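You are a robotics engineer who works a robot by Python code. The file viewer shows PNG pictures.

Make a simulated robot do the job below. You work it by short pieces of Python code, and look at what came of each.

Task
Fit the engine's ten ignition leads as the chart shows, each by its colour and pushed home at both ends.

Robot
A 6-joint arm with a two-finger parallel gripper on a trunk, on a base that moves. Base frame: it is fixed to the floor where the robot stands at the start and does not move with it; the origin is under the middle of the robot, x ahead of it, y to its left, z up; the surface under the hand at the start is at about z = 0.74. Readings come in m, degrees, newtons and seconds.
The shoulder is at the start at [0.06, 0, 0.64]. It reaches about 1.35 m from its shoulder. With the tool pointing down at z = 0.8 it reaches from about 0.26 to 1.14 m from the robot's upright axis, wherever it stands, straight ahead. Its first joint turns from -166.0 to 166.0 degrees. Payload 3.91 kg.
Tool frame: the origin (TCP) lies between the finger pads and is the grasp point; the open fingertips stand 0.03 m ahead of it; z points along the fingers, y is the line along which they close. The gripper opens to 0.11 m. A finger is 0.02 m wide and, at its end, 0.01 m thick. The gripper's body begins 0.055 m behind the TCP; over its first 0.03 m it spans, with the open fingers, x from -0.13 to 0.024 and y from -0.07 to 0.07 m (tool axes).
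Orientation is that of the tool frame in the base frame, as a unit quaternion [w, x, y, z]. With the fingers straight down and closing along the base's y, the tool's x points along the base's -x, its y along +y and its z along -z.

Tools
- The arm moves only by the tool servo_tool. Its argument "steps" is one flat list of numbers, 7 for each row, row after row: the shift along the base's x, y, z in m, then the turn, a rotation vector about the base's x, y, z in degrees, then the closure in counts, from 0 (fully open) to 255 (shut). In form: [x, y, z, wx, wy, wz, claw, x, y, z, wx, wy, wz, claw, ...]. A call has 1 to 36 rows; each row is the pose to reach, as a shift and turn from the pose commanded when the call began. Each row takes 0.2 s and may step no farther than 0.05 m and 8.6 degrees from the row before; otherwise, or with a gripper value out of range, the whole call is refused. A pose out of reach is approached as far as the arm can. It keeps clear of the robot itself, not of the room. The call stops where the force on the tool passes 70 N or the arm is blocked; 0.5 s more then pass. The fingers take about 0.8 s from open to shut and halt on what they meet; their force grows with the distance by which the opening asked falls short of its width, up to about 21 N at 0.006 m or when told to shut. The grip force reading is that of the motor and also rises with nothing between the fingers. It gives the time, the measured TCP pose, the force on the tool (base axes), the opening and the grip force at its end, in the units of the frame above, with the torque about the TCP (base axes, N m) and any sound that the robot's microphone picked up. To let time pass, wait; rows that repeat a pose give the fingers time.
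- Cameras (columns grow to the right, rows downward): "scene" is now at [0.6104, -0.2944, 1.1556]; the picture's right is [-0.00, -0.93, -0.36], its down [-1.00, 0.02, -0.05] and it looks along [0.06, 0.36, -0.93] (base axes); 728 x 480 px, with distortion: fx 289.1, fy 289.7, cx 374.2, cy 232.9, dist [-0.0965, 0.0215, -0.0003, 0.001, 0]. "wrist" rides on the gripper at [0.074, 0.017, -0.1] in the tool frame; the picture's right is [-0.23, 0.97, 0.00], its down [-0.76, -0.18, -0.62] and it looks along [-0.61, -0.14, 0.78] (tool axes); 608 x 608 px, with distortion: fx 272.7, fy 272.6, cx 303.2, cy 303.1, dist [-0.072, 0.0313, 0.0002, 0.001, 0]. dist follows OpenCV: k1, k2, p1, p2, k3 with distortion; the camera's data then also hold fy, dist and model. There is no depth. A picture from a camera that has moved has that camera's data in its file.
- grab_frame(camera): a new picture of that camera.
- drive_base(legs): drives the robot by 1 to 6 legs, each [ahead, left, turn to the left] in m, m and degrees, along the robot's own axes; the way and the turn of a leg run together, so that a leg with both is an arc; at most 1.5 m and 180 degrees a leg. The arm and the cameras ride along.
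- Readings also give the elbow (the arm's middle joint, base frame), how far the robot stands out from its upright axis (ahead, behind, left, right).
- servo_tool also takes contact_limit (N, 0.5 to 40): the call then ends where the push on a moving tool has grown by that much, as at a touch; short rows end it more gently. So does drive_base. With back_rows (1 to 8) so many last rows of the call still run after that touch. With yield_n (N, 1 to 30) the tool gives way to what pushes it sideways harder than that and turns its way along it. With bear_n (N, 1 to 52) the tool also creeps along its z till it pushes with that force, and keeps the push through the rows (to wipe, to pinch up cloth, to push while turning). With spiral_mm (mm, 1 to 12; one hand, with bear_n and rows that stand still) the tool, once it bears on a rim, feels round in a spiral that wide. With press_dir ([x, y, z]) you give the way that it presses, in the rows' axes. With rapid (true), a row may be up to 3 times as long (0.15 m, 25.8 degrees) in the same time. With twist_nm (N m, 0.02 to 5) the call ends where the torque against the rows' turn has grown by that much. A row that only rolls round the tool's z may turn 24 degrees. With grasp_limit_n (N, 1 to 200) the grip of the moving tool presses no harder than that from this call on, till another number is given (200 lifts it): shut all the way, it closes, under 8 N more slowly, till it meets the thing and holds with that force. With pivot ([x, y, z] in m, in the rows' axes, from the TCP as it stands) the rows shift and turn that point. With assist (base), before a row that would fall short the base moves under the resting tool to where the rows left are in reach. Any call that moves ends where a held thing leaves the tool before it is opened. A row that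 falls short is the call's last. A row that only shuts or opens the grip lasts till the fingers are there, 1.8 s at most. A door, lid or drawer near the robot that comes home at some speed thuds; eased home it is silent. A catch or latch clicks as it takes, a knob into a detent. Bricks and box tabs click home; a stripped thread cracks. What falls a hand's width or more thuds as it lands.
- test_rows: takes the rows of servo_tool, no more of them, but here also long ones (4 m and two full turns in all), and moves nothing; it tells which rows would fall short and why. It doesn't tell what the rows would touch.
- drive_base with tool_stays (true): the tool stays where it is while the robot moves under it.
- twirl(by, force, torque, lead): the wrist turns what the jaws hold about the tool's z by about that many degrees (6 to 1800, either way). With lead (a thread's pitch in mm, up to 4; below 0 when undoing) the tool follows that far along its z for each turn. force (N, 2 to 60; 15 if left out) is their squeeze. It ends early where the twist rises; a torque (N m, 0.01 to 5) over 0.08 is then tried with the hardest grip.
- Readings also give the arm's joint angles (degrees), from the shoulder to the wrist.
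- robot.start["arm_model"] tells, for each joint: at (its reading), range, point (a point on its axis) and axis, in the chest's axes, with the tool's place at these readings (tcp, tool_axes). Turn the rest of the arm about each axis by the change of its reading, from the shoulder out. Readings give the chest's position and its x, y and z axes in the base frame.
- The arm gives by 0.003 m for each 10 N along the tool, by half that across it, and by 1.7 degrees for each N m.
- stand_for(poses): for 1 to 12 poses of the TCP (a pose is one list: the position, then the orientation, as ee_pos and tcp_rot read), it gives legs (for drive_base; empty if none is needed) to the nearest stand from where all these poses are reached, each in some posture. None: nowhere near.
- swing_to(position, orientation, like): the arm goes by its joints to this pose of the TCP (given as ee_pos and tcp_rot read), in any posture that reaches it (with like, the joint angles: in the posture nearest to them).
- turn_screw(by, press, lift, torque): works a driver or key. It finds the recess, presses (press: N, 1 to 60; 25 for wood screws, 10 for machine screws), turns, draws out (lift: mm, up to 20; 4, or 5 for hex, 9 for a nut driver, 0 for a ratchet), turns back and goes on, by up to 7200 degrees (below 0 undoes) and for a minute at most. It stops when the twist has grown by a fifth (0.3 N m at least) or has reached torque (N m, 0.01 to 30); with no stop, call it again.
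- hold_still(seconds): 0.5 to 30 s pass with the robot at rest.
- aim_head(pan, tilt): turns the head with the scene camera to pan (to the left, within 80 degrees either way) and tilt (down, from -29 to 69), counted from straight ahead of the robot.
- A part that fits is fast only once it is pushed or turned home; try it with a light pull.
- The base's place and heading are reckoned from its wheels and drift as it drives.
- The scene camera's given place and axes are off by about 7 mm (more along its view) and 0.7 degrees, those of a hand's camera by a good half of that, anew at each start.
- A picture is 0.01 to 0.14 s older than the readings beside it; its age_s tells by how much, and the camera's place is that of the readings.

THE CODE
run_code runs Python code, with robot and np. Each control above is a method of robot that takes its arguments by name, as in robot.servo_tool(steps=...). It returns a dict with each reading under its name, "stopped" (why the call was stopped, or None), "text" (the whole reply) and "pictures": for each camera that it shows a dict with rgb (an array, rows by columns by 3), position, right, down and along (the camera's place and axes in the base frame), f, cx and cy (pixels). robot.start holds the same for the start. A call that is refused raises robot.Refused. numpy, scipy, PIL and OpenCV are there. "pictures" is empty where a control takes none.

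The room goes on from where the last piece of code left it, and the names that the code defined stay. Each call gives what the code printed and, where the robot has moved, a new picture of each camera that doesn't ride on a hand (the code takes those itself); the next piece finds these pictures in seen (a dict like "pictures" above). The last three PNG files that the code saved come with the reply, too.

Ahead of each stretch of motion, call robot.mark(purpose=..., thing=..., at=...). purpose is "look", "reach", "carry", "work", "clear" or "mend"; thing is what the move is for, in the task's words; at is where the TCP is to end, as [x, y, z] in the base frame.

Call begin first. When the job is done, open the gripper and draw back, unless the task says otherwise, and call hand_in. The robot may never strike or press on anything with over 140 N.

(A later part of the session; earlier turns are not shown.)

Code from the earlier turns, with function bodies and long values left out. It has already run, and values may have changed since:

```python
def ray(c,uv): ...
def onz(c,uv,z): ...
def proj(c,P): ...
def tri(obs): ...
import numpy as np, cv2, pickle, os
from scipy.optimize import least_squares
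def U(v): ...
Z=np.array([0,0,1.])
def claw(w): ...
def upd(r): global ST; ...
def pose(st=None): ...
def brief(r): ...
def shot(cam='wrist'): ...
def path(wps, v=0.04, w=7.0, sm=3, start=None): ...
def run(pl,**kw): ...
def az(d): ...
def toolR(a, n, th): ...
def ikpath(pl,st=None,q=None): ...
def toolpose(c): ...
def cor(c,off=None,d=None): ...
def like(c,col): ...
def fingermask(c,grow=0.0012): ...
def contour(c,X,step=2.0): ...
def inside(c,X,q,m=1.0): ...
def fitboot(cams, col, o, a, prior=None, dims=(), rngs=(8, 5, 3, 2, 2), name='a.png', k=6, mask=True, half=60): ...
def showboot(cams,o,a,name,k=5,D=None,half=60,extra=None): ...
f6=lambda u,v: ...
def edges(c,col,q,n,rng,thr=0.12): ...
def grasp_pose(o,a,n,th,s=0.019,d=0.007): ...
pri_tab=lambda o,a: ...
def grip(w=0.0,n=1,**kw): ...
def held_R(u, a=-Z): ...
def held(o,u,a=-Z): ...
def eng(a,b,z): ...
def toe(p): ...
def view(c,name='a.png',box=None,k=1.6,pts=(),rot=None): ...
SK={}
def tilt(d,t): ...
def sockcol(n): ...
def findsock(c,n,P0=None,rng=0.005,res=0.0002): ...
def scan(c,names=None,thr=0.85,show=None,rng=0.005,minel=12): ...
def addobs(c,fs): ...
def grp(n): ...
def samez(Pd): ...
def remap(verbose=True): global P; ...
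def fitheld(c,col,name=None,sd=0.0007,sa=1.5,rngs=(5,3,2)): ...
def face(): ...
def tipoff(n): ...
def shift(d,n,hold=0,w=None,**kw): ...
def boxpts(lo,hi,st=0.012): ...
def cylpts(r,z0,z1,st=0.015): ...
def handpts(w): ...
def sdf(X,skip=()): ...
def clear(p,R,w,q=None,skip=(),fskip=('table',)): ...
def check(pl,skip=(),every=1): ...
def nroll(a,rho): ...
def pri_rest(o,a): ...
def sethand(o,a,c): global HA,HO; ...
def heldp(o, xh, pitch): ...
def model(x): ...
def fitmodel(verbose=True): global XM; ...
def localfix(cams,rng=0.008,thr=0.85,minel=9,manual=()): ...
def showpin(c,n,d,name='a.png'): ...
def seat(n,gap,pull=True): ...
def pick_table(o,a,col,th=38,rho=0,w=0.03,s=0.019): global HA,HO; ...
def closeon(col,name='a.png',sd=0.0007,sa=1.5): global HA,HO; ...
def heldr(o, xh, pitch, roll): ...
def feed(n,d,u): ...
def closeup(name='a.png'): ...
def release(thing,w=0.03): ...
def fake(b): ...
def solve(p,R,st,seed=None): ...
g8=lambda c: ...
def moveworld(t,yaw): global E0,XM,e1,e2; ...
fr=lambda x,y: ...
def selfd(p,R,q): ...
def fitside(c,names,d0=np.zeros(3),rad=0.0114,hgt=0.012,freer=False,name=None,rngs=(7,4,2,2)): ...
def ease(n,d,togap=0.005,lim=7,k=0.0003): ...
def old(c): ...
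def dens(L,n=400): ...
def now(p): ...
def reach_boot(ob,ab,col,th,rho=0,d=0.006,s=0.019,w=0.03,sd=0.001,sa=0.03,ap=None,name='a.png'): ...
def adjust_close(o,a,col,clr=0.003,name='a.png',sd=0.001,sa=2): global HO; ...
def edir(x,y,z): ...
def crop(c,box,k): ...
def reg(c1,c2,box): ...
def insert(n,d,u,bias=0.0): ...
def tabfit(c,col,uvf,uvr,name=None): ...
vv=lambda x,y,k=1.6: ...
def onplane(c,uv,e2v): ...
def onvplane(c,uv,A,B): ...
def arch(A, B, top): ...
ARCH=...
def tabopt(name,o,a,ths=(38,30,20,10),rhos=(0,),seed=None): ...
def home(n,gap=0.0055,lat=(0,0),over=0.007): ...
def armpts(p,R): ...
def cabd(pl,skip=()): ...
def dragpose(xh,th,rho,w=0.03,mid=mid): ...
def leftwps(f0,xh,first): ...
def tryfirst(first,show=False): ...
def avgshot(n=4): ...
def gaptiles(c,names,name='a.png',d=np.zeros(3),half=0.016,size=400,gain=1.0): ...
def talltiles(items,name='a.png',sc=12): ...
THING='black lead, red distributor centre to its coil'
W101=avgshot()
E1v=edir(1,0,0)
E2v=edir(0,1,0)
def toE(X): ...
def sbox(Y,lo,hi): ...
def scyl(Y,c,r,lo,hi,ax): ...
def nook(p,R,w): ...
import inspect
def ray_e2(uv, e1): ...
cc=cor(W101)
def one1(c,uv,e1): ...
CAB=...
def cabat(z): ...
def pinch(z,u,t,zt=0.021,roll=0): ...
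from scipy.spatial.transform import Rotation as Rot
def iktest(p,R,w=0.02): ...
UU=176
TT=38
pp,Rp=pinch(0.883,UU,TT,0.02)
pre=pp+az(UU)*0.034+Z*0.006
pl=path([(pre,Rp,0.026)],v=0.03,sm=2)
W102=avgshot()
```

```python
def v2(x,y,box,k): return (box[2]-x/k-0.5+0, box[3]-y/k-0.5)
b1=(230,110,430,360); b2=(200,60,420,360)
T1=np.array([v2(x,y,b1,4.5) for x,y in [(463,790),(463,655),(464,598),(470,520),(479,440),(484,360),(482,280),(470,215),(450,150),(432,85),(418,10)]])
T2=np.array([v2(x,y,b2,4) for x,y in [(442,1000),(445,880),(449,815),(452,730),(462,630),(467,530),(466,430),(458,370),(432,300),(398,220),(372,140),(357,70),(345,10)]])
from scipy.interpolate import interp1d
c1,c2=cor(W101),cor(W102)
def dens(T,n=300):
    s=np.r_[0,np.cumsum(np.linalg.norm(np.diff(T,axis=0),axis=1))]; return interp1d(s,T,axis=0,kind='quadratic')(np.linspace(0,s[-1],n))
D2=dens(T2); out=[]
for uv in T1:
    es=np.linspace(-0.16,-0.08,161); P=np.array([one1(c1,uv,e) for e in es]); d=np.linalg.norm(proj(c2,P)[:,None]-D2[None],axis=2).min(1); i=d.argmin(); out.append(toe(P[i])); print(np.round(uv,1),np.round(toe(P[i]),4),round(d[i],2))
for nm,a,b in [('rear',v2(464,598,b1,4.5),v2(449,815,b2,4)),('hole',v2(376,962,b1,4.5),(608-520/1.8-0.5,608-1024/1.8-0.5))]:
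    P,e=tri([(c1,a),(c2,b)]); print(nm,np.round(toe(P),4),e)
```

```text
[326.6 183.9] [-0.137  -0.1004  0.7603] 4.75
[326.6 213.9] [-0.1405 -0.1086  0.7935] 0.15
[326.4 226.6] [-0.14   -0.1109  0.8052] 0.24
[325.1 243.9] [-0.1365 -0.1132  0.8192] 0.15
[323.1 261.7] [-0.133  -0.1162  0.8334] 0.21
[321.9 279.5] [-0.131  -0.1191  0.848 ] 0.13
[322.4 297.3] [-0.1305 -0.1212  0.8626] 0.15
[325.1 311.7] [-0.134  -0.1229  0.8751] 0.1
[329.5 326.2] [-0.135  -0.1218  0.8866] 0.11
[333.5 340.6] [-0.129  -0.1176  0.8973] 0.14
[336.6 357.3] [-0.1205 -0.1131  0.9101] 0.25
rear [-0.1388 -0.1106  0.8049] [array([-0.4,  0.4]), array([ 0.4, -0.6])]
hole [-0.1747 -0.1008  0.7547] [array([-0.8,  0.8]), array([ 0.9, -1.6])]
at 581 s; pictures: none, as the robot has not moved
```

```python
CAB=np.array([[-0.133,-0.107,0.8],[-0.130,-0.114,0.83],[-0.128,-0.118,0.85],[-0.128,-0.120,0.865],[-0.130,-0.121,0.875],[-0.130,-0.120,0.886],[-0.125,-0.116,0.897]])
A1=dens(ARCH['R1'],120)
def r1d(p,R,w): return min(np.sqrt((((p+X@R.T)[:,None]-A1[None])**2).sum(2).min()) for X in handpts(w).values())
for z in (0.868,0.876):
  for u in (160,165,170,176):
    for t in (38,44,50,55):
        p,R=pinch(z,u,t,0.02); o=nook(p,R,0.02); q=iktest(p,R); print(z,u,t,'R1 %.3f'%r1d(p,R,0.02),o['fing'],o['body'],o['cam'],o['wrist'],'J3 %.0f J5 %.0f'%(q[2],q[4]))
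print('now',r1d(*pose(),0.026))
```

```text
0.868 160 38 R1 0.004 (0.0019, 'barrel') (0.0233, 'case') (0.059, 'pulley') (0.0815, 'coil') J3 136 J5 35
0.868 160 44 R1 0.008 (0.0026, 'barrel') (0.0164, 'case') (0.0503, 'pulley') (0.0792, 'case') J3 139 J5 30
0.868 160 50 R1 0.024 (0.0034, 'barrel') (0.0102, 'case') (0.0424, 'pulley') (0.0758, 'case') J3 141 J5 26
0.868 160 55 R1 0.038 (0.0042, 'barrel') (0.0077, 'case') (0.0366, 'pulley') (0.073, 'case') J3 143 J5 23
0.868 165 38 R1 0.003 (0.0004, 'barrel') (0.0234, 'case') (0.0676, 'pulley') (0.0874, 'case') J3 136 J5 38
0.868 165 44 R1 0.004 (0.0011, 'barrel') (0.0175, 'case') (0.0598, 'pulley') (0.0836, 'case') J3 138 J5 34
0.868 165 50 R1 0.018 (0.002, 'barrel') (0.0132, 'case') (0.0527, 'pulley') (0.0799, 'case') J3 141 J5 31
0.868 165 55 R1 0.031 (0.0028, 'barrel') (0.0124, 'case') (0.0475, 'pulley') (0.0775, 'case') J3 143 J5 29
0.868 170 38 R1 0.002 (-0.0009, 'barrel') (0.0248, 'case') (0.0754, 'case') (0.0916, 'case') J3 135 J5 41
0.868 170 44 R1 0.003 (-0.0002, 'barrel') (0.0206, 'case') (0.0697, 'pulley') (0.0876, 'case') J3 138 J5 38
0.868 170 50 R1 0.012 (0.0007, 'barrel') (0.0183, 'case') (0.0633, 'pulley') (0.0846, 'case') J3 140 J5 36
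0.868 170 55 R1 0.025 (0.0014, 'barrel') (0.0168, 'case') (0.0585, 'pulley') (0.0828, 'case') J3 142 J5 35
0.868 176 38 R1 0.003 (-0.0024, 'barrel') (0.0274, 'case') (0.0838, 'case') (0.086, 'r1') J3 135 J5 45
0.868 176 44 R1 0.005 (-0.0016, 'barrel') (0.0248, 'case') (0.0819, 'pulley') (0.092, 'r1') J3 137 J5 43
0.868 176 50 R1 0.006 (-0.0007, 'barrel') (0.0231, 'case') (0.0762, 'pulley') (0.0909, 'case') J3 139 J5 42
0.868 176 55 R1 0.017 (-0.0001, 'barrel') (0.0215, 'case') (0.0718, 'pulley') (0.0898, 'case') J3 141 J5 42
0.876 160 38 R1 0.003 (0.0077, 'barrel') (0.028, 'coil') (0.0654, 'pulley') (0.0881, 'coil') J3 136 J5 36
0.876 160 44 R1 0.010 (0.0085, 'barrel') (0.0245, 'case') (0.0562, 'pulley') (0.0861, 'coil') J3 138 J5 31
0.876 160 50 R1 0.027 (0.0095, 'barrel') (0.018, 'case') (0.0478, 'pulley') (0.0822, 'case') J3 141 J5 27
0.876 160 55 R1 0.041 (0.01, 'barrel') (0.0136, 'case') (0.0414, 'pulley') (0.0795, 'case') J3 143 J5 24
0.876 165 38 R1 0.003 (0.0064, 'barrel') (0.0315, 'case') (0.0719, 'case') (0.0942, 'coil') J3 135 J5 39
0.876 165 44 R1 0.004 (0.0072, 'barrel') (0.0255, 'case') (0.0654, 'pulley') (0.0905, 'case') J3 138 J5 35
0.876 165 50 R1 0.020 (0.0081, 'barrel') (0.0203, 'case') (0.0577, 'pulley') (0.0868, 'case') J3 140 J5 32
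0.876 165 55 R1 0.034 (0.0085, 'barrel') (0.0171, 'case') (0.0519, 'pulley') (0.0838, 'case') J3 142 J5 30
0.876 170 38 R1 0.002 (0.0051, 'barrel') (0.0328, 'case') (0.0783, 'case') (0.0976, 'r1') J3 135 J5 42
0.876 170 44 R1 0.003 (0.0059, 'barrel') (0.028, 'case') (0.075, 'pulley') (0.095, 'case') J3 137 J5 39
0.876 170 50 R1 0.014 (0.0068, 'barrel') (0.0243, 'case') (0.068, 'pulley') (0.0913, 'case') J3 140 J5 37
0.876 170 55 R1 0.027 (0.0071, 'barrel') (0.0223, 'case') (0.0626, 'pulley') (0.0888, 'case') J3 142 J5 36
0.876 176 38 R1 0.004 (0.0037, 'barrel') (0.0291, 'r1') (0.0865, 'case') (0.0903, 'r1') J3 134 J5 46
0.876 176 44 R1 0.004 (0.0046, 'barrel') (0.0316, 'case') (0.0868, 'pulley') (0.0962, 'r1') J3 136 J5 43
0.876 176 50 R1 0.006 (0.0054, 'barrel') (0.0291, 'case') (0.0805, 'pulley') (0.0973, 'case') J3 139 J5 43
0.876 176 55 R1 0.019 (0.0055, 'barrel') (0.0278, 'case') (0.0756, 'pulley') (0.0954, 'case') J3 141 J5 43
now 0.004770950269684589
at 581 s; pictures: none, as the robot has not moved
```

```python
UU=168; TT=49
pp,Rp=pinch(0.876,UU,TT,0.02)
pl=path([(pp+az(UU)*0.016+Z*0.003,Rp,0.024),(pp,Rp,0.022,0.008)],v=0.015,w=4,sm=2)
print(len(pl)); print(min((min(v[0] for v in nook(p,R,w).values()),i) for i,(p,R,w) in enumerate(pl))); print([round(r1d(p,R,w),3) for p,R,w in pl]); check(pl)
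r=run(pl,contact_limit=4)
W103=avgshot(); view(W103,'a.png',k=1.8,pts=[[eng(*x) for x in CAB]]); view(W103,'b.png',box=(210,190,400,360),k=5,pts=[[eng(*x) for x in CAB]])
```

```text
7
(0.0071, 6)
[np.float64(0.006), np.float64(0.012), np.float64(0.02), np.float64(0.026), np.float64(0.024), np.float64(0.017), np.float64(0.014)]
rows 7 clear {'body': (0.026, 'case', 6), 'wrist': (0.0901, 'case', 6), 'cam': (0.0562, 'pulley', 6), 'head': (0.0499, 'r1', 6), 'fing': (-0.0089, 'rheads', 6), 'arm': (0.1315, 'case', 6)} | joint room [115.0, 56.0, 7.0, 115.0, 67.0, 103.0] ikerr 0.0001 max step 4.0 q end [46.0, -27.0, 139.0, 49.0, 35.0, -69.0]
t 582.7 stop None p [0.6, 0.1797, 0.8885] F [-0.5, -0.3, -0.2] T [-0.01, 0.01, 0.01] w 0.023 0.1 q [46.3, -27.5, 0.0, 139.8, 49.5, 35.1, -68.8] out [0.446, 0.305, 0.305, 0.322]
  >> joints allow a turn about the tool's z of: [240.0, -100.0]
at 583 s; pictures: scene, a.png, b.png
```

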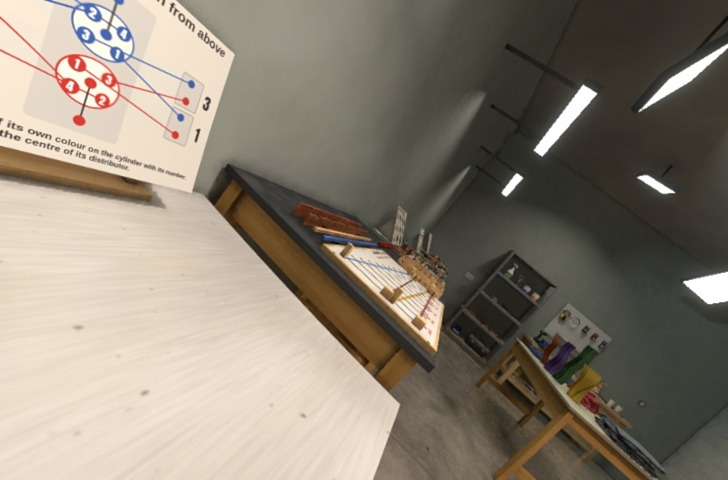

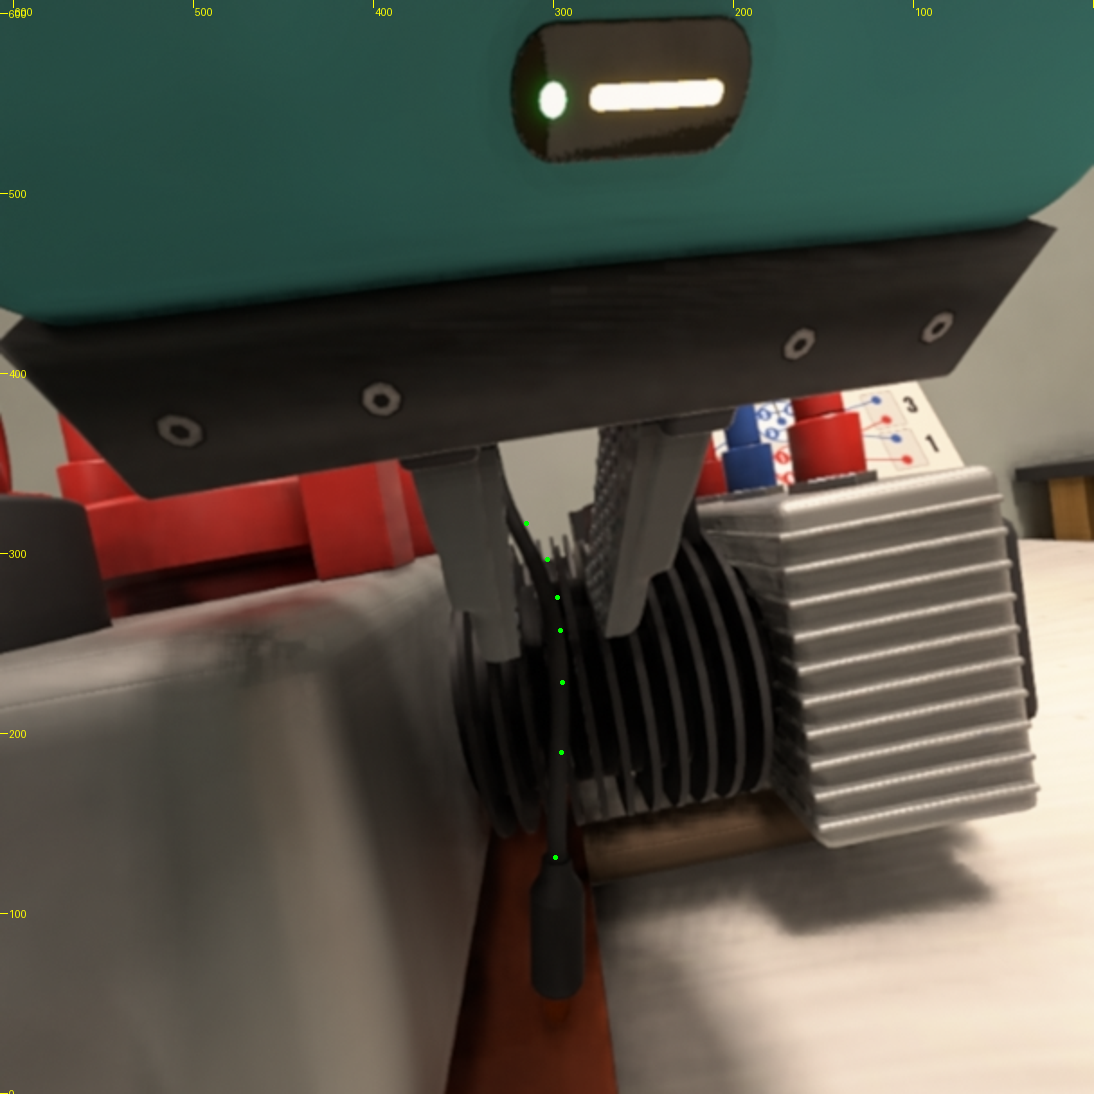

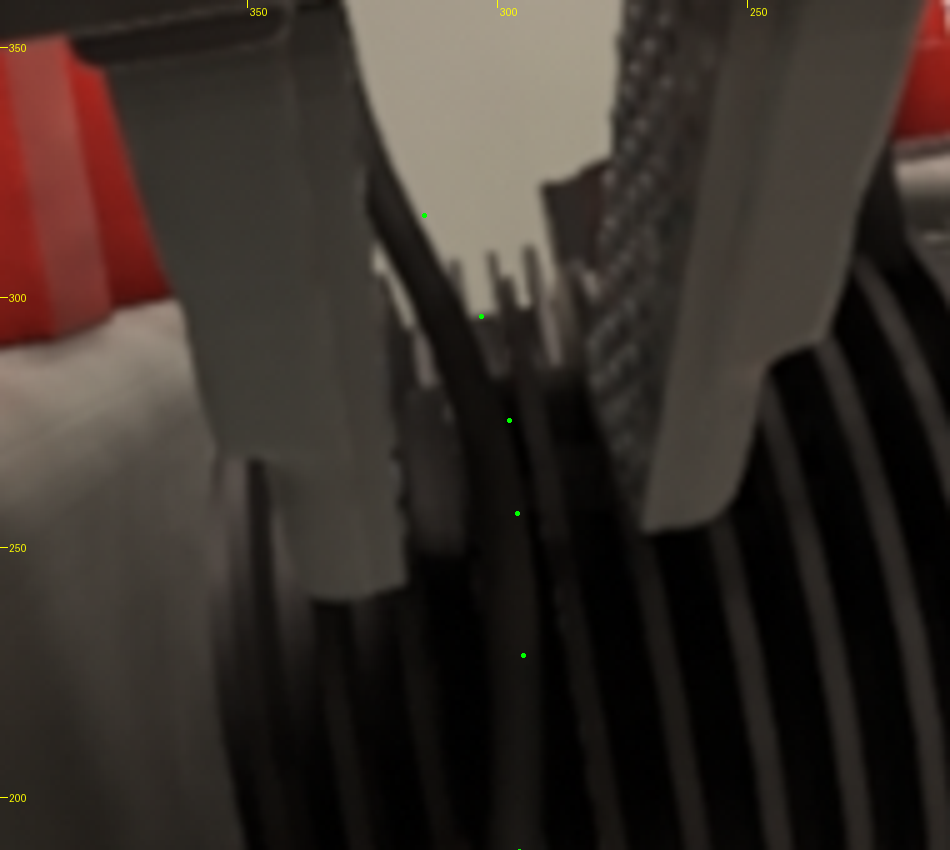

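```python
b3=(210,190,400,360); c3=cor(W103)
T3=np.array([v2(x,y,b3,5) for x,y in [(515,840),(516,700),(512,600),(497,490),(483,420),(450,330),(415,260),(385,200)]])
T3=np.r_[[(608-556/1.8-.5,608-950/1.8-.5),(608-556/1.8-.5,608-855/1.8-.5),(608-559/1.8-.5,608-790/1.8-.5)],T3]
D3=dens(T3); p,R=pose(); out=[]
for uv in T1:
    es=np.linspace(-0.16,-0.08,161); P=np.array([one1(c1,uv,e) for e in es]); d=np.linalg.norm(proj(c3,P)[:,None]-D3[None],axis=2).min(1); i=d.argmin(); out.append(P[i]); print(np.round(uv,1),np.round(toe(P[i]),4),round(d[i],2),'tool',np.round((P[i]-p)@R,4))
P,e=tri([(c1,v2(464,598,b1,4.5)),(c3,(608-556/1.8-.5,608-855/1.8-.5))]); print(np.round(toe(P),4),e)
print(np.round(toe(onz(c3,(608-556/1.8-.5,608-1015/1.8-.5),0.748)),4))
```

```text
[326.6 183.9] [-0.1295 -0.0957  0.754 ] 24.31 tool [0.0869 0.0239 0.1049]
[326.6 213.9] [-0.134  -0.1048  0.7892] 0.28 tool [0.0642 0.0156 0.0775]
[326.4 226.6] [-0.134  -0.1074  0.8016] 0.36 tool [0.055  0.013  0.0691]
[325.1 243.9] [-0.132  -0.1107  0.8169] 0.25 tool [0.0425 0.0093 0.0602]
[323.1 261.7] [-0.1285 -0.1138  0.8315] 0.15 tool [0.0295 0.0058 0.0529]
[321.9 279.5] [-0.126  -0.1165  0.8462] 0.36 tool [0.0171 0.0027 0.0448]
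[322.4 297.3] [-0.1245 -0.1182  0.861 ] 0.21 tool [0.0051 0.0007 0.0361]
[325.1 311.7] [-0.1245 -0.1181  0.8732] 0.43 tool [-0.0041  0.0008  0.0281]
[329.5 326.2] [-0.124  -0.1162  0.8851] 0.42 tool [-0.0136  0.0026  0.0209]
[333.5 340.6] [-0.1195 -0.1127  0.8966] 0.16 tool [-0.0255  0.0054  0.0171]
[336.6 357.3] [-0.1125 -0.109   0.91  ] 18.91 tool [-0.0406  0.008   0.014 ]
[-0.1338 -0.1073  0.8015] [array([ 0., -0.]), array([-0.,  0.])]
[-0.1313 -0.0978  0.748 ]
at 583 s; pictures: none, as the robot has not moved
```

```python
dv=edir(0.006,0.0025,0.005); p,R=pose(); print(nook(p+dv,R,0.02),r1d(p+dv,R,0.02))
r=upd(robot.servo_tool(steps=[*(dv*0.5),0,0,0,claw(0.021),*dv,0,0,0,claw(0.018)],contact_limit=4)); brief(r)
if not r['stopped']:
    r=grip(0.0)
W104=avgshot(); view(W104,'a.png',k=1.8); view(W104,'b.png',box=(220,20,390,360),k=3.4)
```

```text
{'body': (0.7091, 'case'), 'wrist': (0.7082, 'case'), 'cam': (0.6469, 'case'), 'head': (0.7833, 'case'), 'fing': (0.7139, 'case')} 0.6730363736277201
Traceback (most recent call last):
  File "code221", line 2, in <module>
    r=upd(robot.servo_tool(steps=[*(dv*0.5),0,0,0,claw(0.021),*dv,0,0,0,claw(0.018)],contact_limit=4)); brief(r)
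          ~~~~~~~~~~~~~~~~^^^^^^^^^^^^^^^^^^^^^^^^^^^^^^^^^^^^^^^^^^^^^^^^^^^^^^^^^^^^^^^^^^^^^^^^^^^
Refused: row 1 steps farther than a row can; nothing moved
at 583 s; pictures: scene
```

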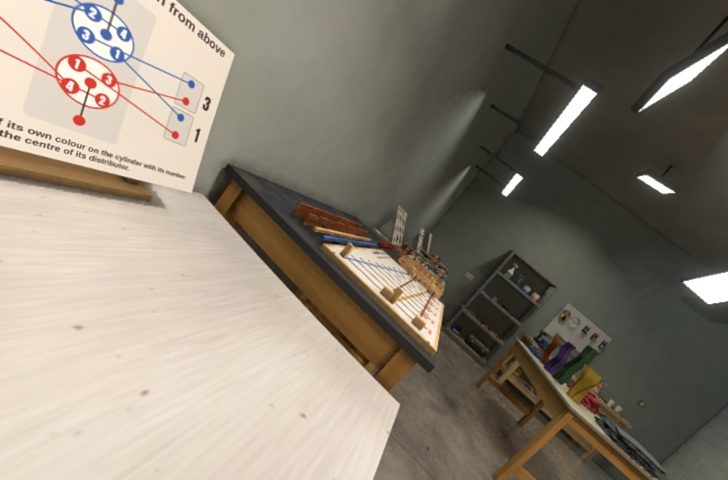

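```python
dv=E1v*0.006+E2v*0.0025+Z*0.005; assert np.linalg.norm(dv)<0.01; p,R=pose(); o=nook(p+dv,R,0.02); print(dv,o,r1d(p+dv,R,0.02)); assert o['fing'][0]>0.004
r=upd(robot.servo_tool(steps=[*(dv*0.5),0,0,0,claw(0.021),*dv,0,0,0,claw(0.018)],contact_limit=4)); brief(r)
if not r['stopped']:
    r=grip(0.0)
W104=avgshot(); view(W104,'a.png',k=1.8); view(W104,'b.png',box=(220,20,390,360),k=3.4)
```

```text
[0.0065 0.0002 0.005 ] {'body': (0.0248, 'case'), 'wrist': (0.0903, 'case'), 'cam': (0.0642, 'pulley'), 'head': (0.0521, 'r1'), 'fing': (0.0079, 'barrel')} 0.011559673469615572
t 583.6 stop None p [0.6077, 0.1786, 0.8932] F [0.1, 0.3, -0.6] T [-0.03, -0.01, 0.02] w 0.0178 0.1 q [45.3, -27.2, 0.0, 139.0, 48.3, 34.7, -67.0] out [0.452, 0.305, 0.305, 0.321]
  >> joints allow a turn about the tool's z of: [240.0, -100.0]
t 584.1 stop None p [0.6075, 0.1787, 0.8935] F [-0.4, -0.3, 0.0] T [-0.01, 0.01, -0.02] w 0.0046 21.3 q [45.3, -27.2, 0.0, 138.9, 48.2, 34.7, -66.9] out [0.451, 0.305, 0.305, 0.321]
  >> mean force: [0.04, 0.05, 0.07] | joints allow a turn about the tool's z of: [240.0, -100.0]
at 584 s; pictures: scene, a.png, b.png
```

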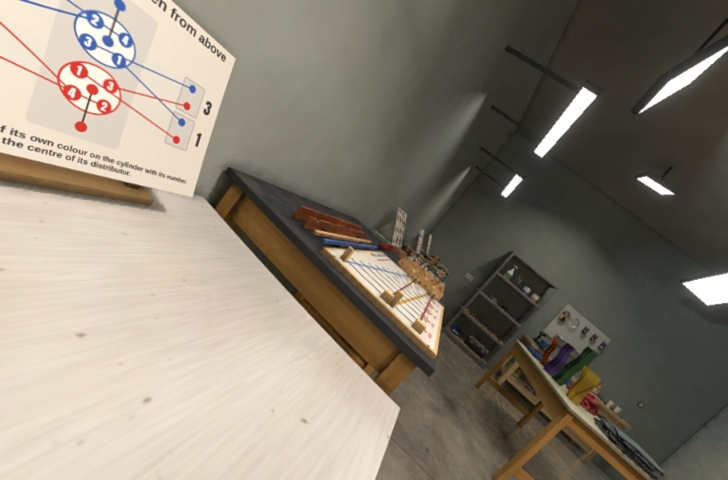

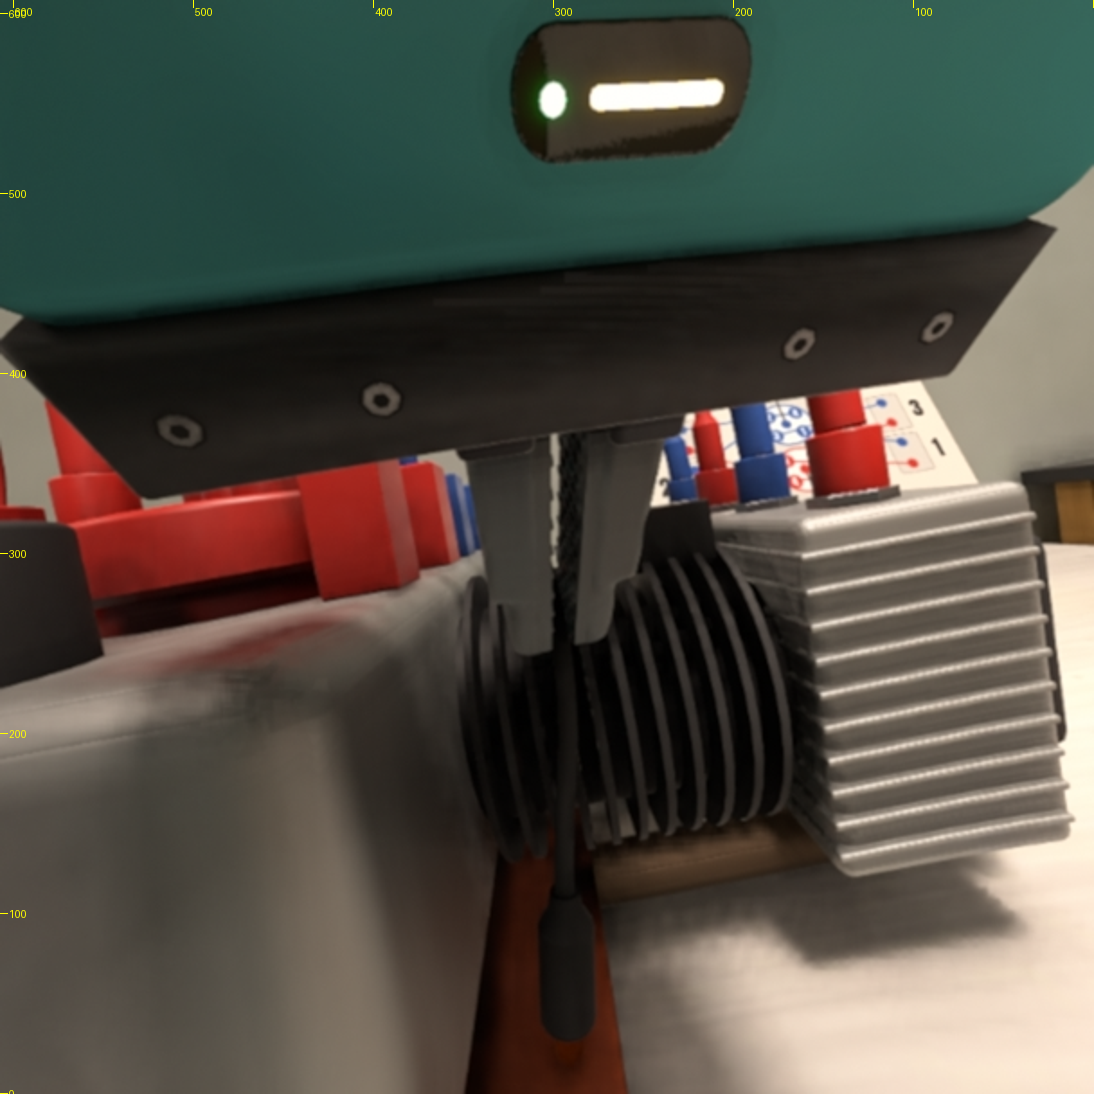

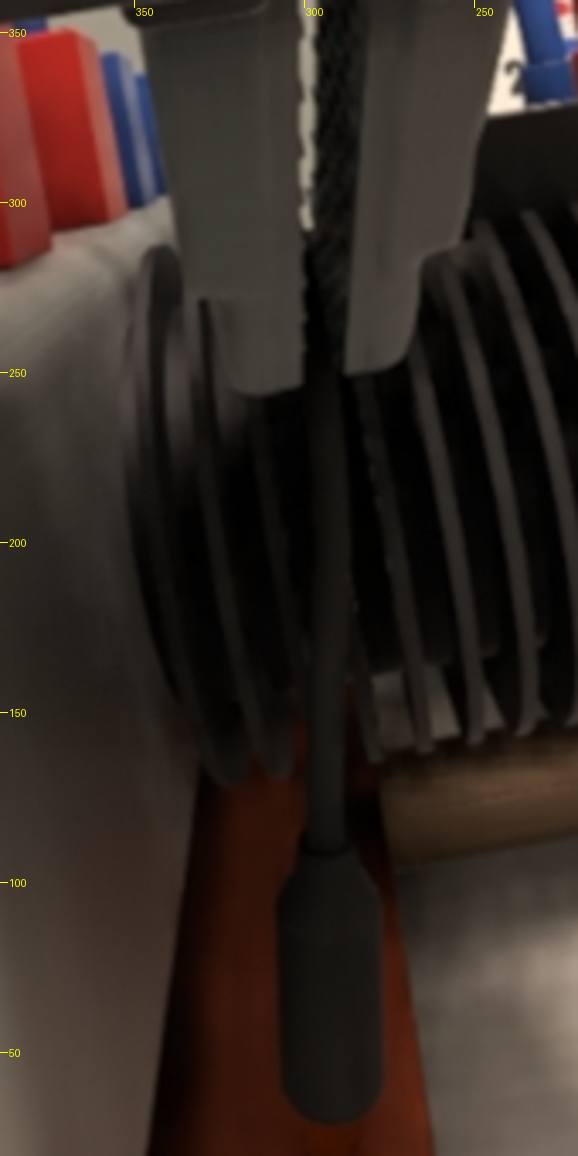

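```python
c4=cor(W104); p,R=pose(); PT=np.array([0,0,0.022])
tip=onz(c4,(608-567/1.8-.5,608-1056/1.8-.5),0.748); print('tip',np.round(toe(tip),4),'tool',np.round((tip-p)@R,4),'pinch',np.round(toe(p+R@PT),4),'L',np.linalg.norm(tip-p-R@PT))
def pinchat(P,u,t=49): R=toolR(az(u),Z,-t); return P-R@PT,R
UU=138
wps=[(*pinchat(eng(-0.150,-0.121,0.915),167),0,0.014),(*pinchat(eng(-0.168,-0.110,1.03),158),0,0.026),(*pinchat(eng(-0.172,-0.065,1.092),148),0,0.022),(*pinchat(SK['cR']+Z*0.156,UU),0,0.014)]
pl=path(wps,v=0.025,w=5,sm=3); print(len(pl))
print(min((min(v[0] for v in nook(p,R,0.005).values()),i) for i,(p,R,w) in enumerate(pl))); cabd(pl,skip=('Rc',)); check(pl)
q=ikpath(pl); print(np.round(q[::3,:6])); print([np.round(toe(p+R@PT),3).tolist() for p,R,w in pl])
pg,Rg=grasp_pose(SK['cR']+Z*0.005,-Z,az(UU),40,d=0.006); print(np.round(iktest(pg,Rg))); cabd([(pg,Rg,0.03)],skip=('Rc',))
```

```text
tip [-0.1316 -0.0988  0.748 ] tool [0.1014 0.0208 0.105 ] pinch [-0.1243 -0.1183  0.879 ] L 0.13266984622736627
19
(0.012, 0)
cables {'R1': (0.014, 'head', 0), 'R2': (0.062, 'fing', 18)}
rows 19 clear {'body': (0.0335, 'case', 0), 'wrist': (0.0944, 'case', 0), 'cam': (0.0559, 'pulley', 0), 'head': (0.0542, 'r1', 0), 'fing': (-0.0075, 'rheads', 0), 'arm': (0.1361, 'case', 0)} | joint room [117.0, 47.0, 8.0, 116.0, 57.0, 106.0] ikerr 0.0000 max step 11.0 q end [1.0, -34.0, 120.0, -35.0, 58.0, 49.0]
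[[ 45. -27. 139.  48.  35. -66.]
 [ 47. -30. 137.  43.  39. -61.]
 [ 45. -34. 132.  32.  41. -44.]
 [ 38. -36. 126.  15.  43. -21.]
 [ 23. -37. 122.  -8.  47.  11.]
 [  9. -36. 121. -26.  53.  36.]
 [  1. -34. 120. -35.  58.  49.]]
[[-0.127, -0.119, 0.883], [-0.132, -0.119, 0.89], [-0.14, -0.12, 0.901], [-0.147, -0.12, 0.915], [-0.152, -0.119, 0.933], [-0.156, -0.117, 0.956], [-0.16, -0.115, 0.981], [-0.164, -0.112, 1.005], [-0.167, -0.107, 1.027], [-0.169, -0.098, 1.046], [-0.17, -0.086, 1.063], [-0.171, -0.074, 1.078], [-0.172, -0.062, 1.088], [-0.172, -0.049, 1.092], [-0.171, -0.036, 1.092], [-0.171, -0.023, 1.093], [-0.171, -0.011, 1.093], [-0.171, -0.002, 1.093], [-0.171, 0.002, 1.093]]
[ -1. -36. 135. -43.  48.  62.   0.]
cables {'R4': (0.063, 'fing', 0)}
at 584 s; pictures: none, as the robot has not moved
```

```python
sd=[selfd(p,R,qq[:6]) for (p,R,w),qq in zip(pl,q)]; print(sd, selfd(pg,Rg,iktest(pg,Rg)[:6])); assert min(sd)>=0.025
robot.mark(purpose='carry',thing=THING,at=pinchat(SK['cR']+Z*0.127,UU)[0].tolist())
r=run(pl)
W105=shot(); view(W105,'a.png',k=1.8,pts=[[SK['cR']]]); view(W105,'b.png',box=(220,0,400,260),k=4,pts=[[SK['cR']]])
```

```text
[0.057, 0.057, 0.057, 0.057, 0.057, 0.057, 0.057, 0.057, 0.057, 0.057, 0.057, 0.057, 0.057, 0.057, 0.057, 0.057, 0.057, 0.057, 0.057] 0.057
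t 588.7 stop None p [0.6093, 0.3175, 1.1065] F [-0.1, 0.2, -0.5] T [0.02, 0.02, 0.0] w 0.0046 20.9 q [0.6, -34.8, 0.0, 120.4, -34.7, 58.0, 49.3] out [0.45, 0.319, 0.305, 0.305]
  >> joints allow a turn about the tool's z of: [120.0, -220.0]
at 589 s; pictures: scene, a.png, b.png
```

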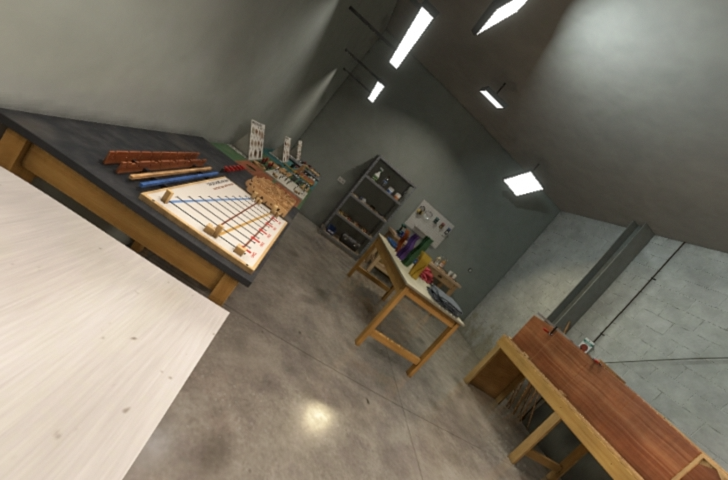

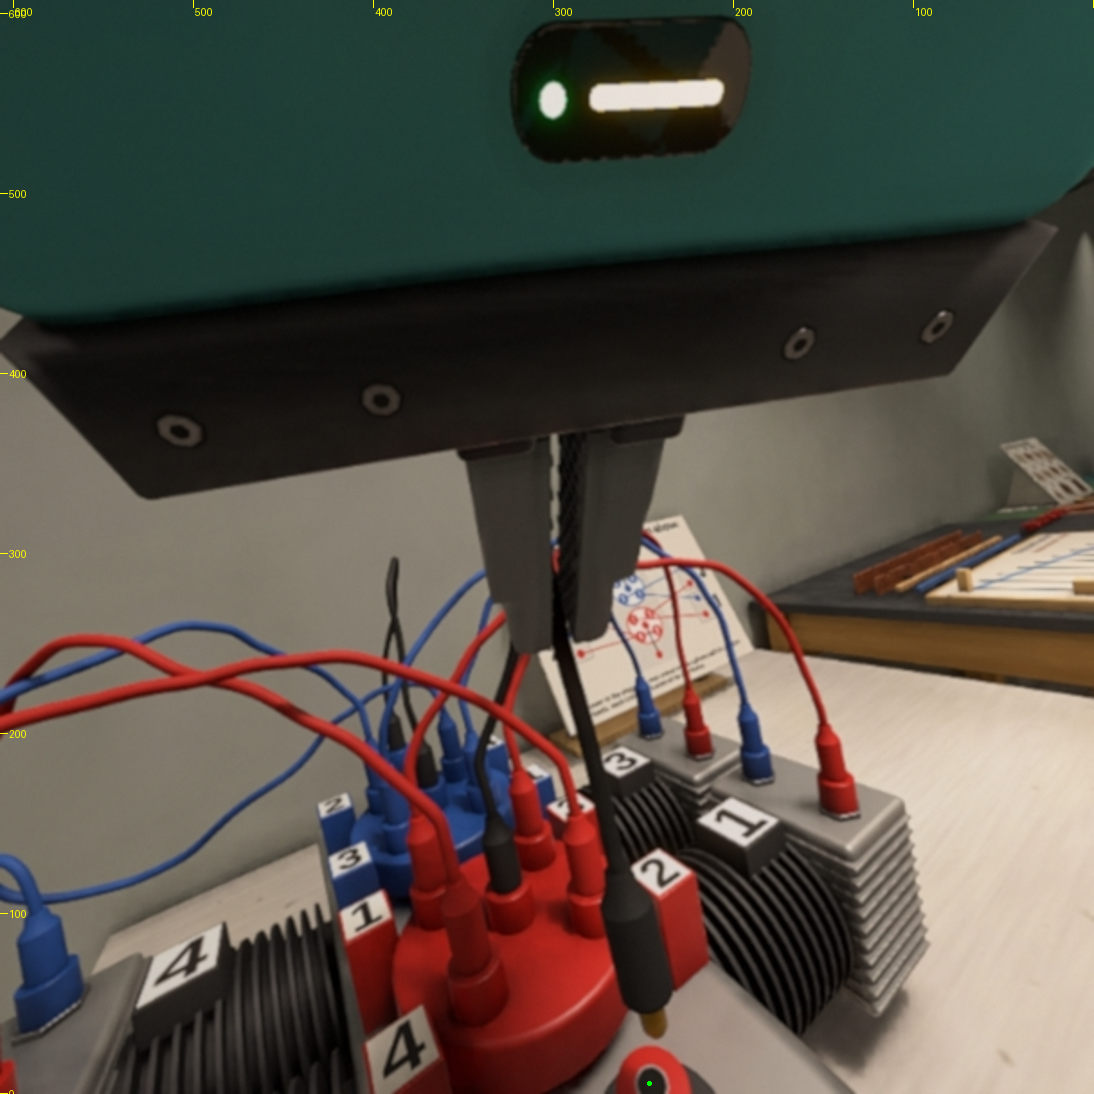

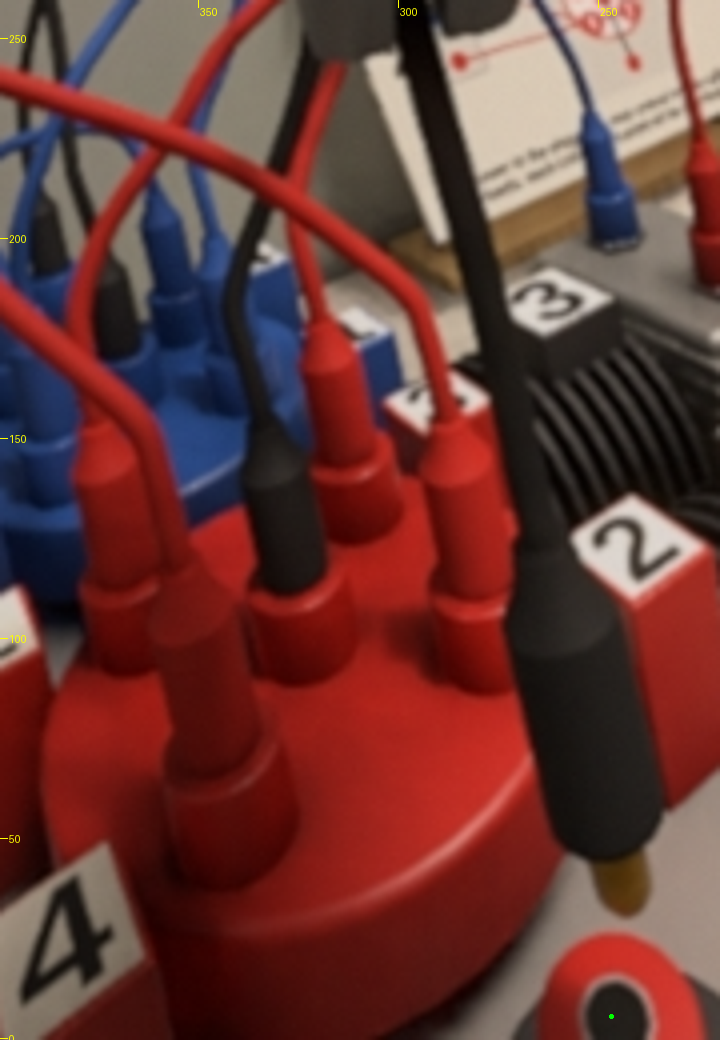

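```python
W105=avgshot(); c5=cor(W105); p5,R5=toolpose(W105); PP5=p5+R5@PT
p4,R4=toolpose(W104); PP4=p4+R4@PT
def onsph(c,uv,C,L):
    d=ray(c,uv); o=c['position']-C; b=o@d; t=-b+np.sqrt(b*b-(o@o-L*L)); return c['position']+t*d
o4=tip+U(PP4-tip)*0.012; a4=U(tip-PP4)
o4f,a4f,_=fitboot([c4],'black',o4,a4,prior=lambda o,a:[((o+a*0.012)[2]-0.748)/0.0005,(a-a4)@az(168)/0.06],rngs=(5,3,2),name='a.png',k=6,half=60) if 'black' in str(globals().get('COLS',{'black':0})) else (None,None,None)
print(toe(o4f),a4f,'rear to pinch',np.linalg.norm(o4f-a4f*0.036-PP4),'tip to pinch',np.linalg.norm(o4f+a4f*0.012-PP4))
for L in (0.131,0.133,0.135):
    P=onsph(c5,v2(625,905,(220,0,400,260),4),PP5,L); print(L,np.round((P-SK['cR'])@np.c_[-az(UU),az(UU-90),Z]*1e3,1))
view(W105,'b.png',box=(200,0,300,140),k=8,pts=[[SK['cR']]])
```

```text
fit o [0.6237 0.1943 0.7599] a [-0.0002  0.1575 -0.9875] az 90.1 el -80.9 n 0 med nan sd mm [50.  50.   2.8] deg [84.  17.9] {} bias [0. 0.]
[-0.1309 -0.1005  0.7599] [-0.0002  0.1575 -0.9875] rear to pinch 0.08469878508111461 tip to pinch 0.13269878508111463
0.131 [-7.8 -3.5 24.3]
0.133 [-6.1 -3.8 22.2]
0.135 [-4.4 -4.1 20.2]
at 589 s; pictures: a.png, b.png
```

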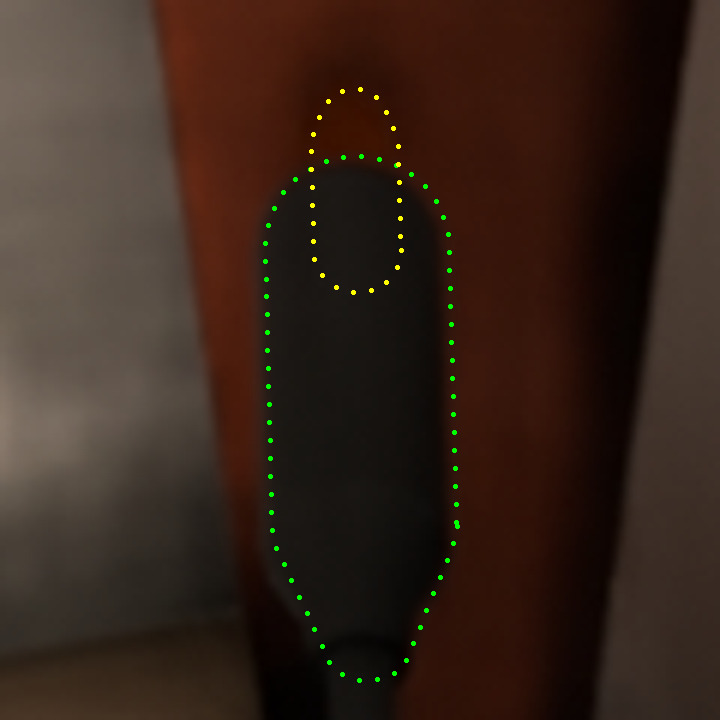

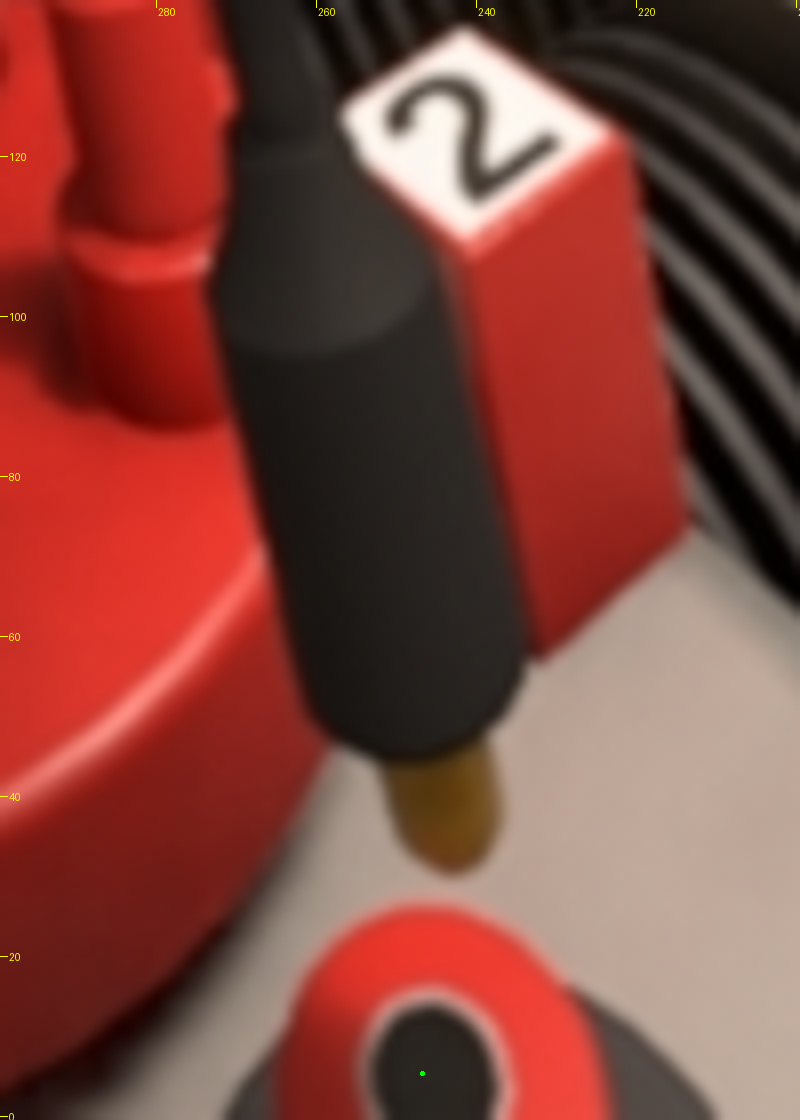

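```python
bx=(200,0,300,140); V=lambda x,y:v2(x,y,bx,8)
side=[V(*q) for q in [(210,310),(232,420),(266,570),(296,690),(448,290),(470,400),(500,530),(524,650)]]
rim=[V(*q) for q in [(405,763),(350,752),(470,745),(508,712),(318,727)]]
sh=[V(*q) for q in [(300,357),(245,342),(370,340),(415,305)]]
def rd(c,uv,o,a):
    d=ray(c,uv); n=U(np.cross(d,a)); return abs((o-c['position'])@n)
def circ(c,uv,o,a,r):
    d=ray(c,uv); X=c['position']+d*((o-c['position'])@a)/(d@a); return np.linalg.norm(X-o)-r
B=np.c_[-az(UU),az(UU-90),Z]
def fitman(sdL):
    def res(x):
        o=SK['cR']+B@x[:3]; a=U(B@np.array([x[3],x[4],-1])); r=0.008
        return np.r_[[(rd(c5,u,o,a)-r)/0.0002 for u in side],[circ(c5,u,o,a,r)/0.0004 for u in rim],[circ(c5,u,o-a*0.025,a,r)/0.0005 for u in sh],(np.linalg.norm(o+a*0.012-PP5)-0.133)/sdL,(a-U(o-PP5))@B[:,0]/0.05]
    s=least_squares(res,[-0.005,-0.003,0.034,0,0],x_scale=0.001); o=SK['cR']+B@s.x[:3]; a=U(B@np.array([s.x[3],s.x[4],-1]))
    print('sdL',sdL,'tip',np.round((o+a*0.012-SK['cR'])@B*1e3,1),'lean',np.round(np.degrees(s.x[3:]),1),'L',round(np.linalg.norm(o+a*0.012-PP5),4),np.round(s.fun,1)); return o,a
fitman(0.02); o5,a5=fitman(0.001)
hole=onz(c5,V(437,1083),SK['cR'][2]); print('hole seen minus model',np.round((hole-SK['cR'])@B*1e3,1)); print(np.round((PP5-SK['cR'])@B*1e3,1))
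```

```text
sdL 0.02 tip [-7.3 -3.5 24. ] lean [-9.5 -0.5] L 0.1312 [-0.4  0.3 -0.2 -1.4  0.3 -0.6 -0.4 -1.4  0.5  0.   0.6  0.6 -0.6  0.2 -0.5 -0.3 -1.  -0.1 -2.7]
sdL 0.001 tip [-6.6 -3.7 23. ] lean [-10.1  -0.4] L 0.1322 [-0.1  0.6  0.1 -1.2  0.6 -0.3 -0.1 -1.1  0.4  0.   0.6  0.5 -0.6  0.1 -0.6 -0.4 -1.  -0.8 -3. ]
hole seen minus model [-0.8 -0.7  0. ]
[ -1.7   1.1 155.1]
at 589 s; pictures: none, as the robot has not moved
```

```python
dv=B@np.array([0.0058,0.0030,-0.019]); assert np.linalg.norm(dv)<0.025
st=[]
for fxy,fz in[(0.35,0.12),(0.75,0.42),(0.95,0.75),(1,0.94),(1,1)]: st+=[dv[0]*fxy,dv[1]*fxy,dv[2]*fz,0,0,0,255]
r=upd(robot.servo_tool(steps=st)); brief(r)
W106=avgshot(); c6=cor(W106); view(W106,'b.png',box=(200,0,300,140),k=8,pts=[[SK['cR']]]); print((pose()[0]-p5)@B*1e3)
```

```text
t 590.1 stop None p [0.6161, 0.3144, 1.0881] F [-0.7, 1.1, -0.1] T [0.01, 0.01, -0.02] w 0.0046 21.0 q [1.0, -34.5, 0.0, 122.3, -35.4, 55.9, 50.5] out [0.457, 0.316, 0.305, 0.305]
  >> joints allow a turn about the tool's z of: [120.0, -220.0]
[  7.1277   2.2463 -18.4   ]
at 590 s; pictures: scene, b.png
```

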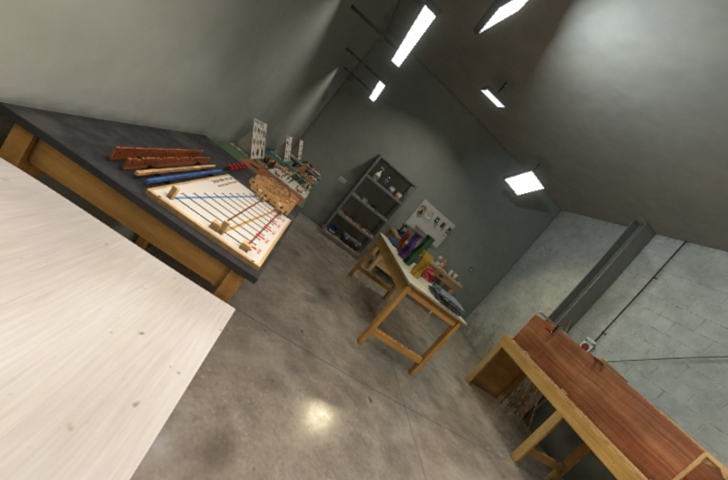

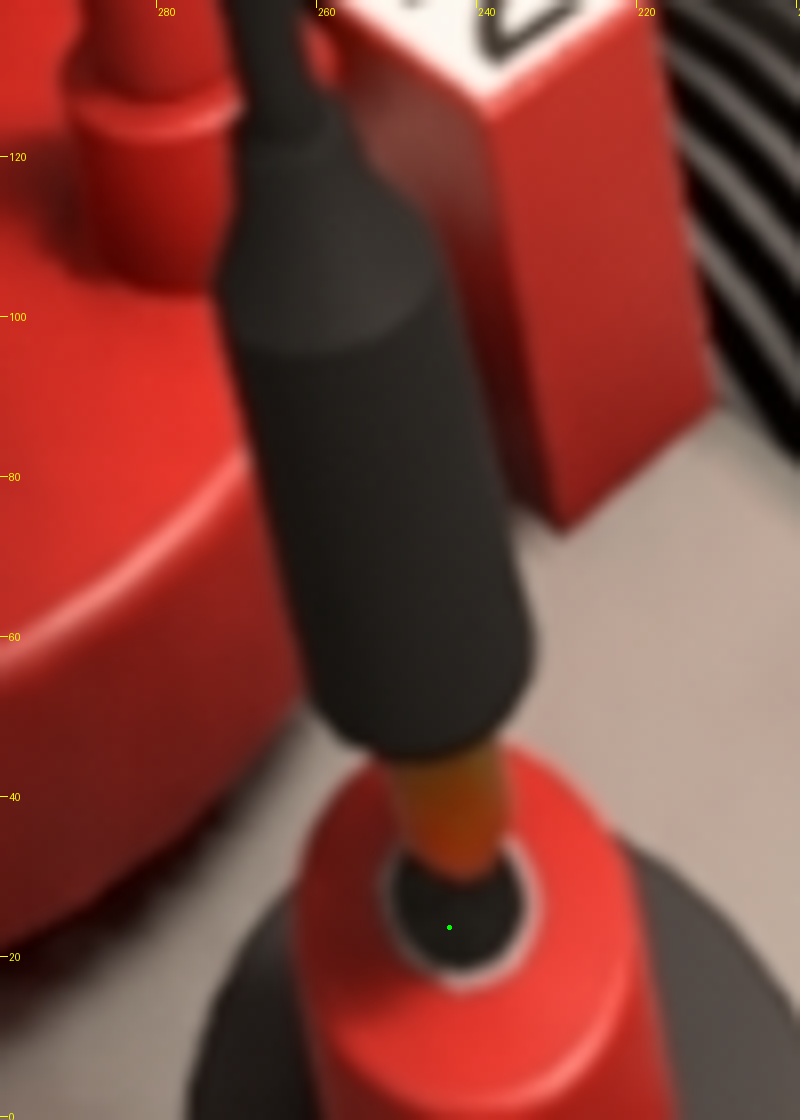

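```python
p6,R6=toolpose(W106); PP6=p6+R6@PT
hole=onz(c6,V(461,903),SK['cR'][2]); print('hole seen minus model',np.round((hole-SK['cR'])@B*1e3,1))
tip5=o5+a5*0.012; t_tool=(tip5-p5)@R5; tip6=p6+R6@t_tool; print('px of carried tip',proj(c5,tip5),proj(c6,tip6))
uv=proj(c5,tip5)+(np.array(V(461,879))-np.array(V(452,875))); tip6=onsph(c6,uv,PP6,np.linalg.norm(tip5-PP5)); print('tip minus hole',np.round((tip6-hole)@B*1e3,1))
for z in (0.935,0.937,0.939):
    l=onz(c6,V(297,900),z); rr=onz(c6,V(636,930),z); print(z,'tower dia',np.linalg.norm(l-rr),'hole dia',np.linalg.norm(onz(c6,V(385,895),z)-onz(c6,V(538,905),z)))
d=localfix([W106]) if False else None
```

```text
hole seen minus model [ 1.1 -1.2  0. ]
px of carried tip [243.3252  33.4926] [243.3252  33.4926]
tip minus hole [-0.9 -0.3  4.7]
0.935 tower dia 0.022653568147124697 hole dia 0.01029761481959148
0.937 tower dia 0.022372358729960396 hole dia 0.010169785673966616
0.939 tower dia 0.022091149312796293 hole dia 0.010041956528341852
at 590 s; pictures: none, as the robot has not moved
```

```python
dv=B@np.array([0.0006,0.0003,-0.014]); st=[]
for fxy,fz in[(0.7,0.2),(1,0.45),(1,0.7),(1,0.9),(1,1)]: st+=[dv[0]*fxy,dv[1]*fxy,dv[2]*fz,0,0,0,255]
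r=upd(robot.servo_tool(steps=st,contact_limit=5)); brief(r)
W107=avgshot(); c7=cor(W107); view(W107,'b.png',box=(200,0,300,140),k=8,pts=[[SK['cR']]]); view(W107,'a.png',k=1.8); print((pose()[0]-p6)@B*1e3)
talltiles([(W107,'cR')],'c.png')
```

```text
t 591.5 stop None p [0.6163, 0.3151, 1.0742] F [0.3, 0.4, 2.3] T [-0.06, -0.05, 0.0] w 0.0046 20.7 q [0.8, -34.6, 0.0, 123.8, -36.2, 54.7, 51.6] out [0.457, 0.318, 0.305, 0.305]
  >> joints allow a turn about the tool's z of: [120.0, -220.0]
[ -0.3198   0.654  -13.9   ]
at 592 s; pictures: scene, b.png, a.png, c.png
```

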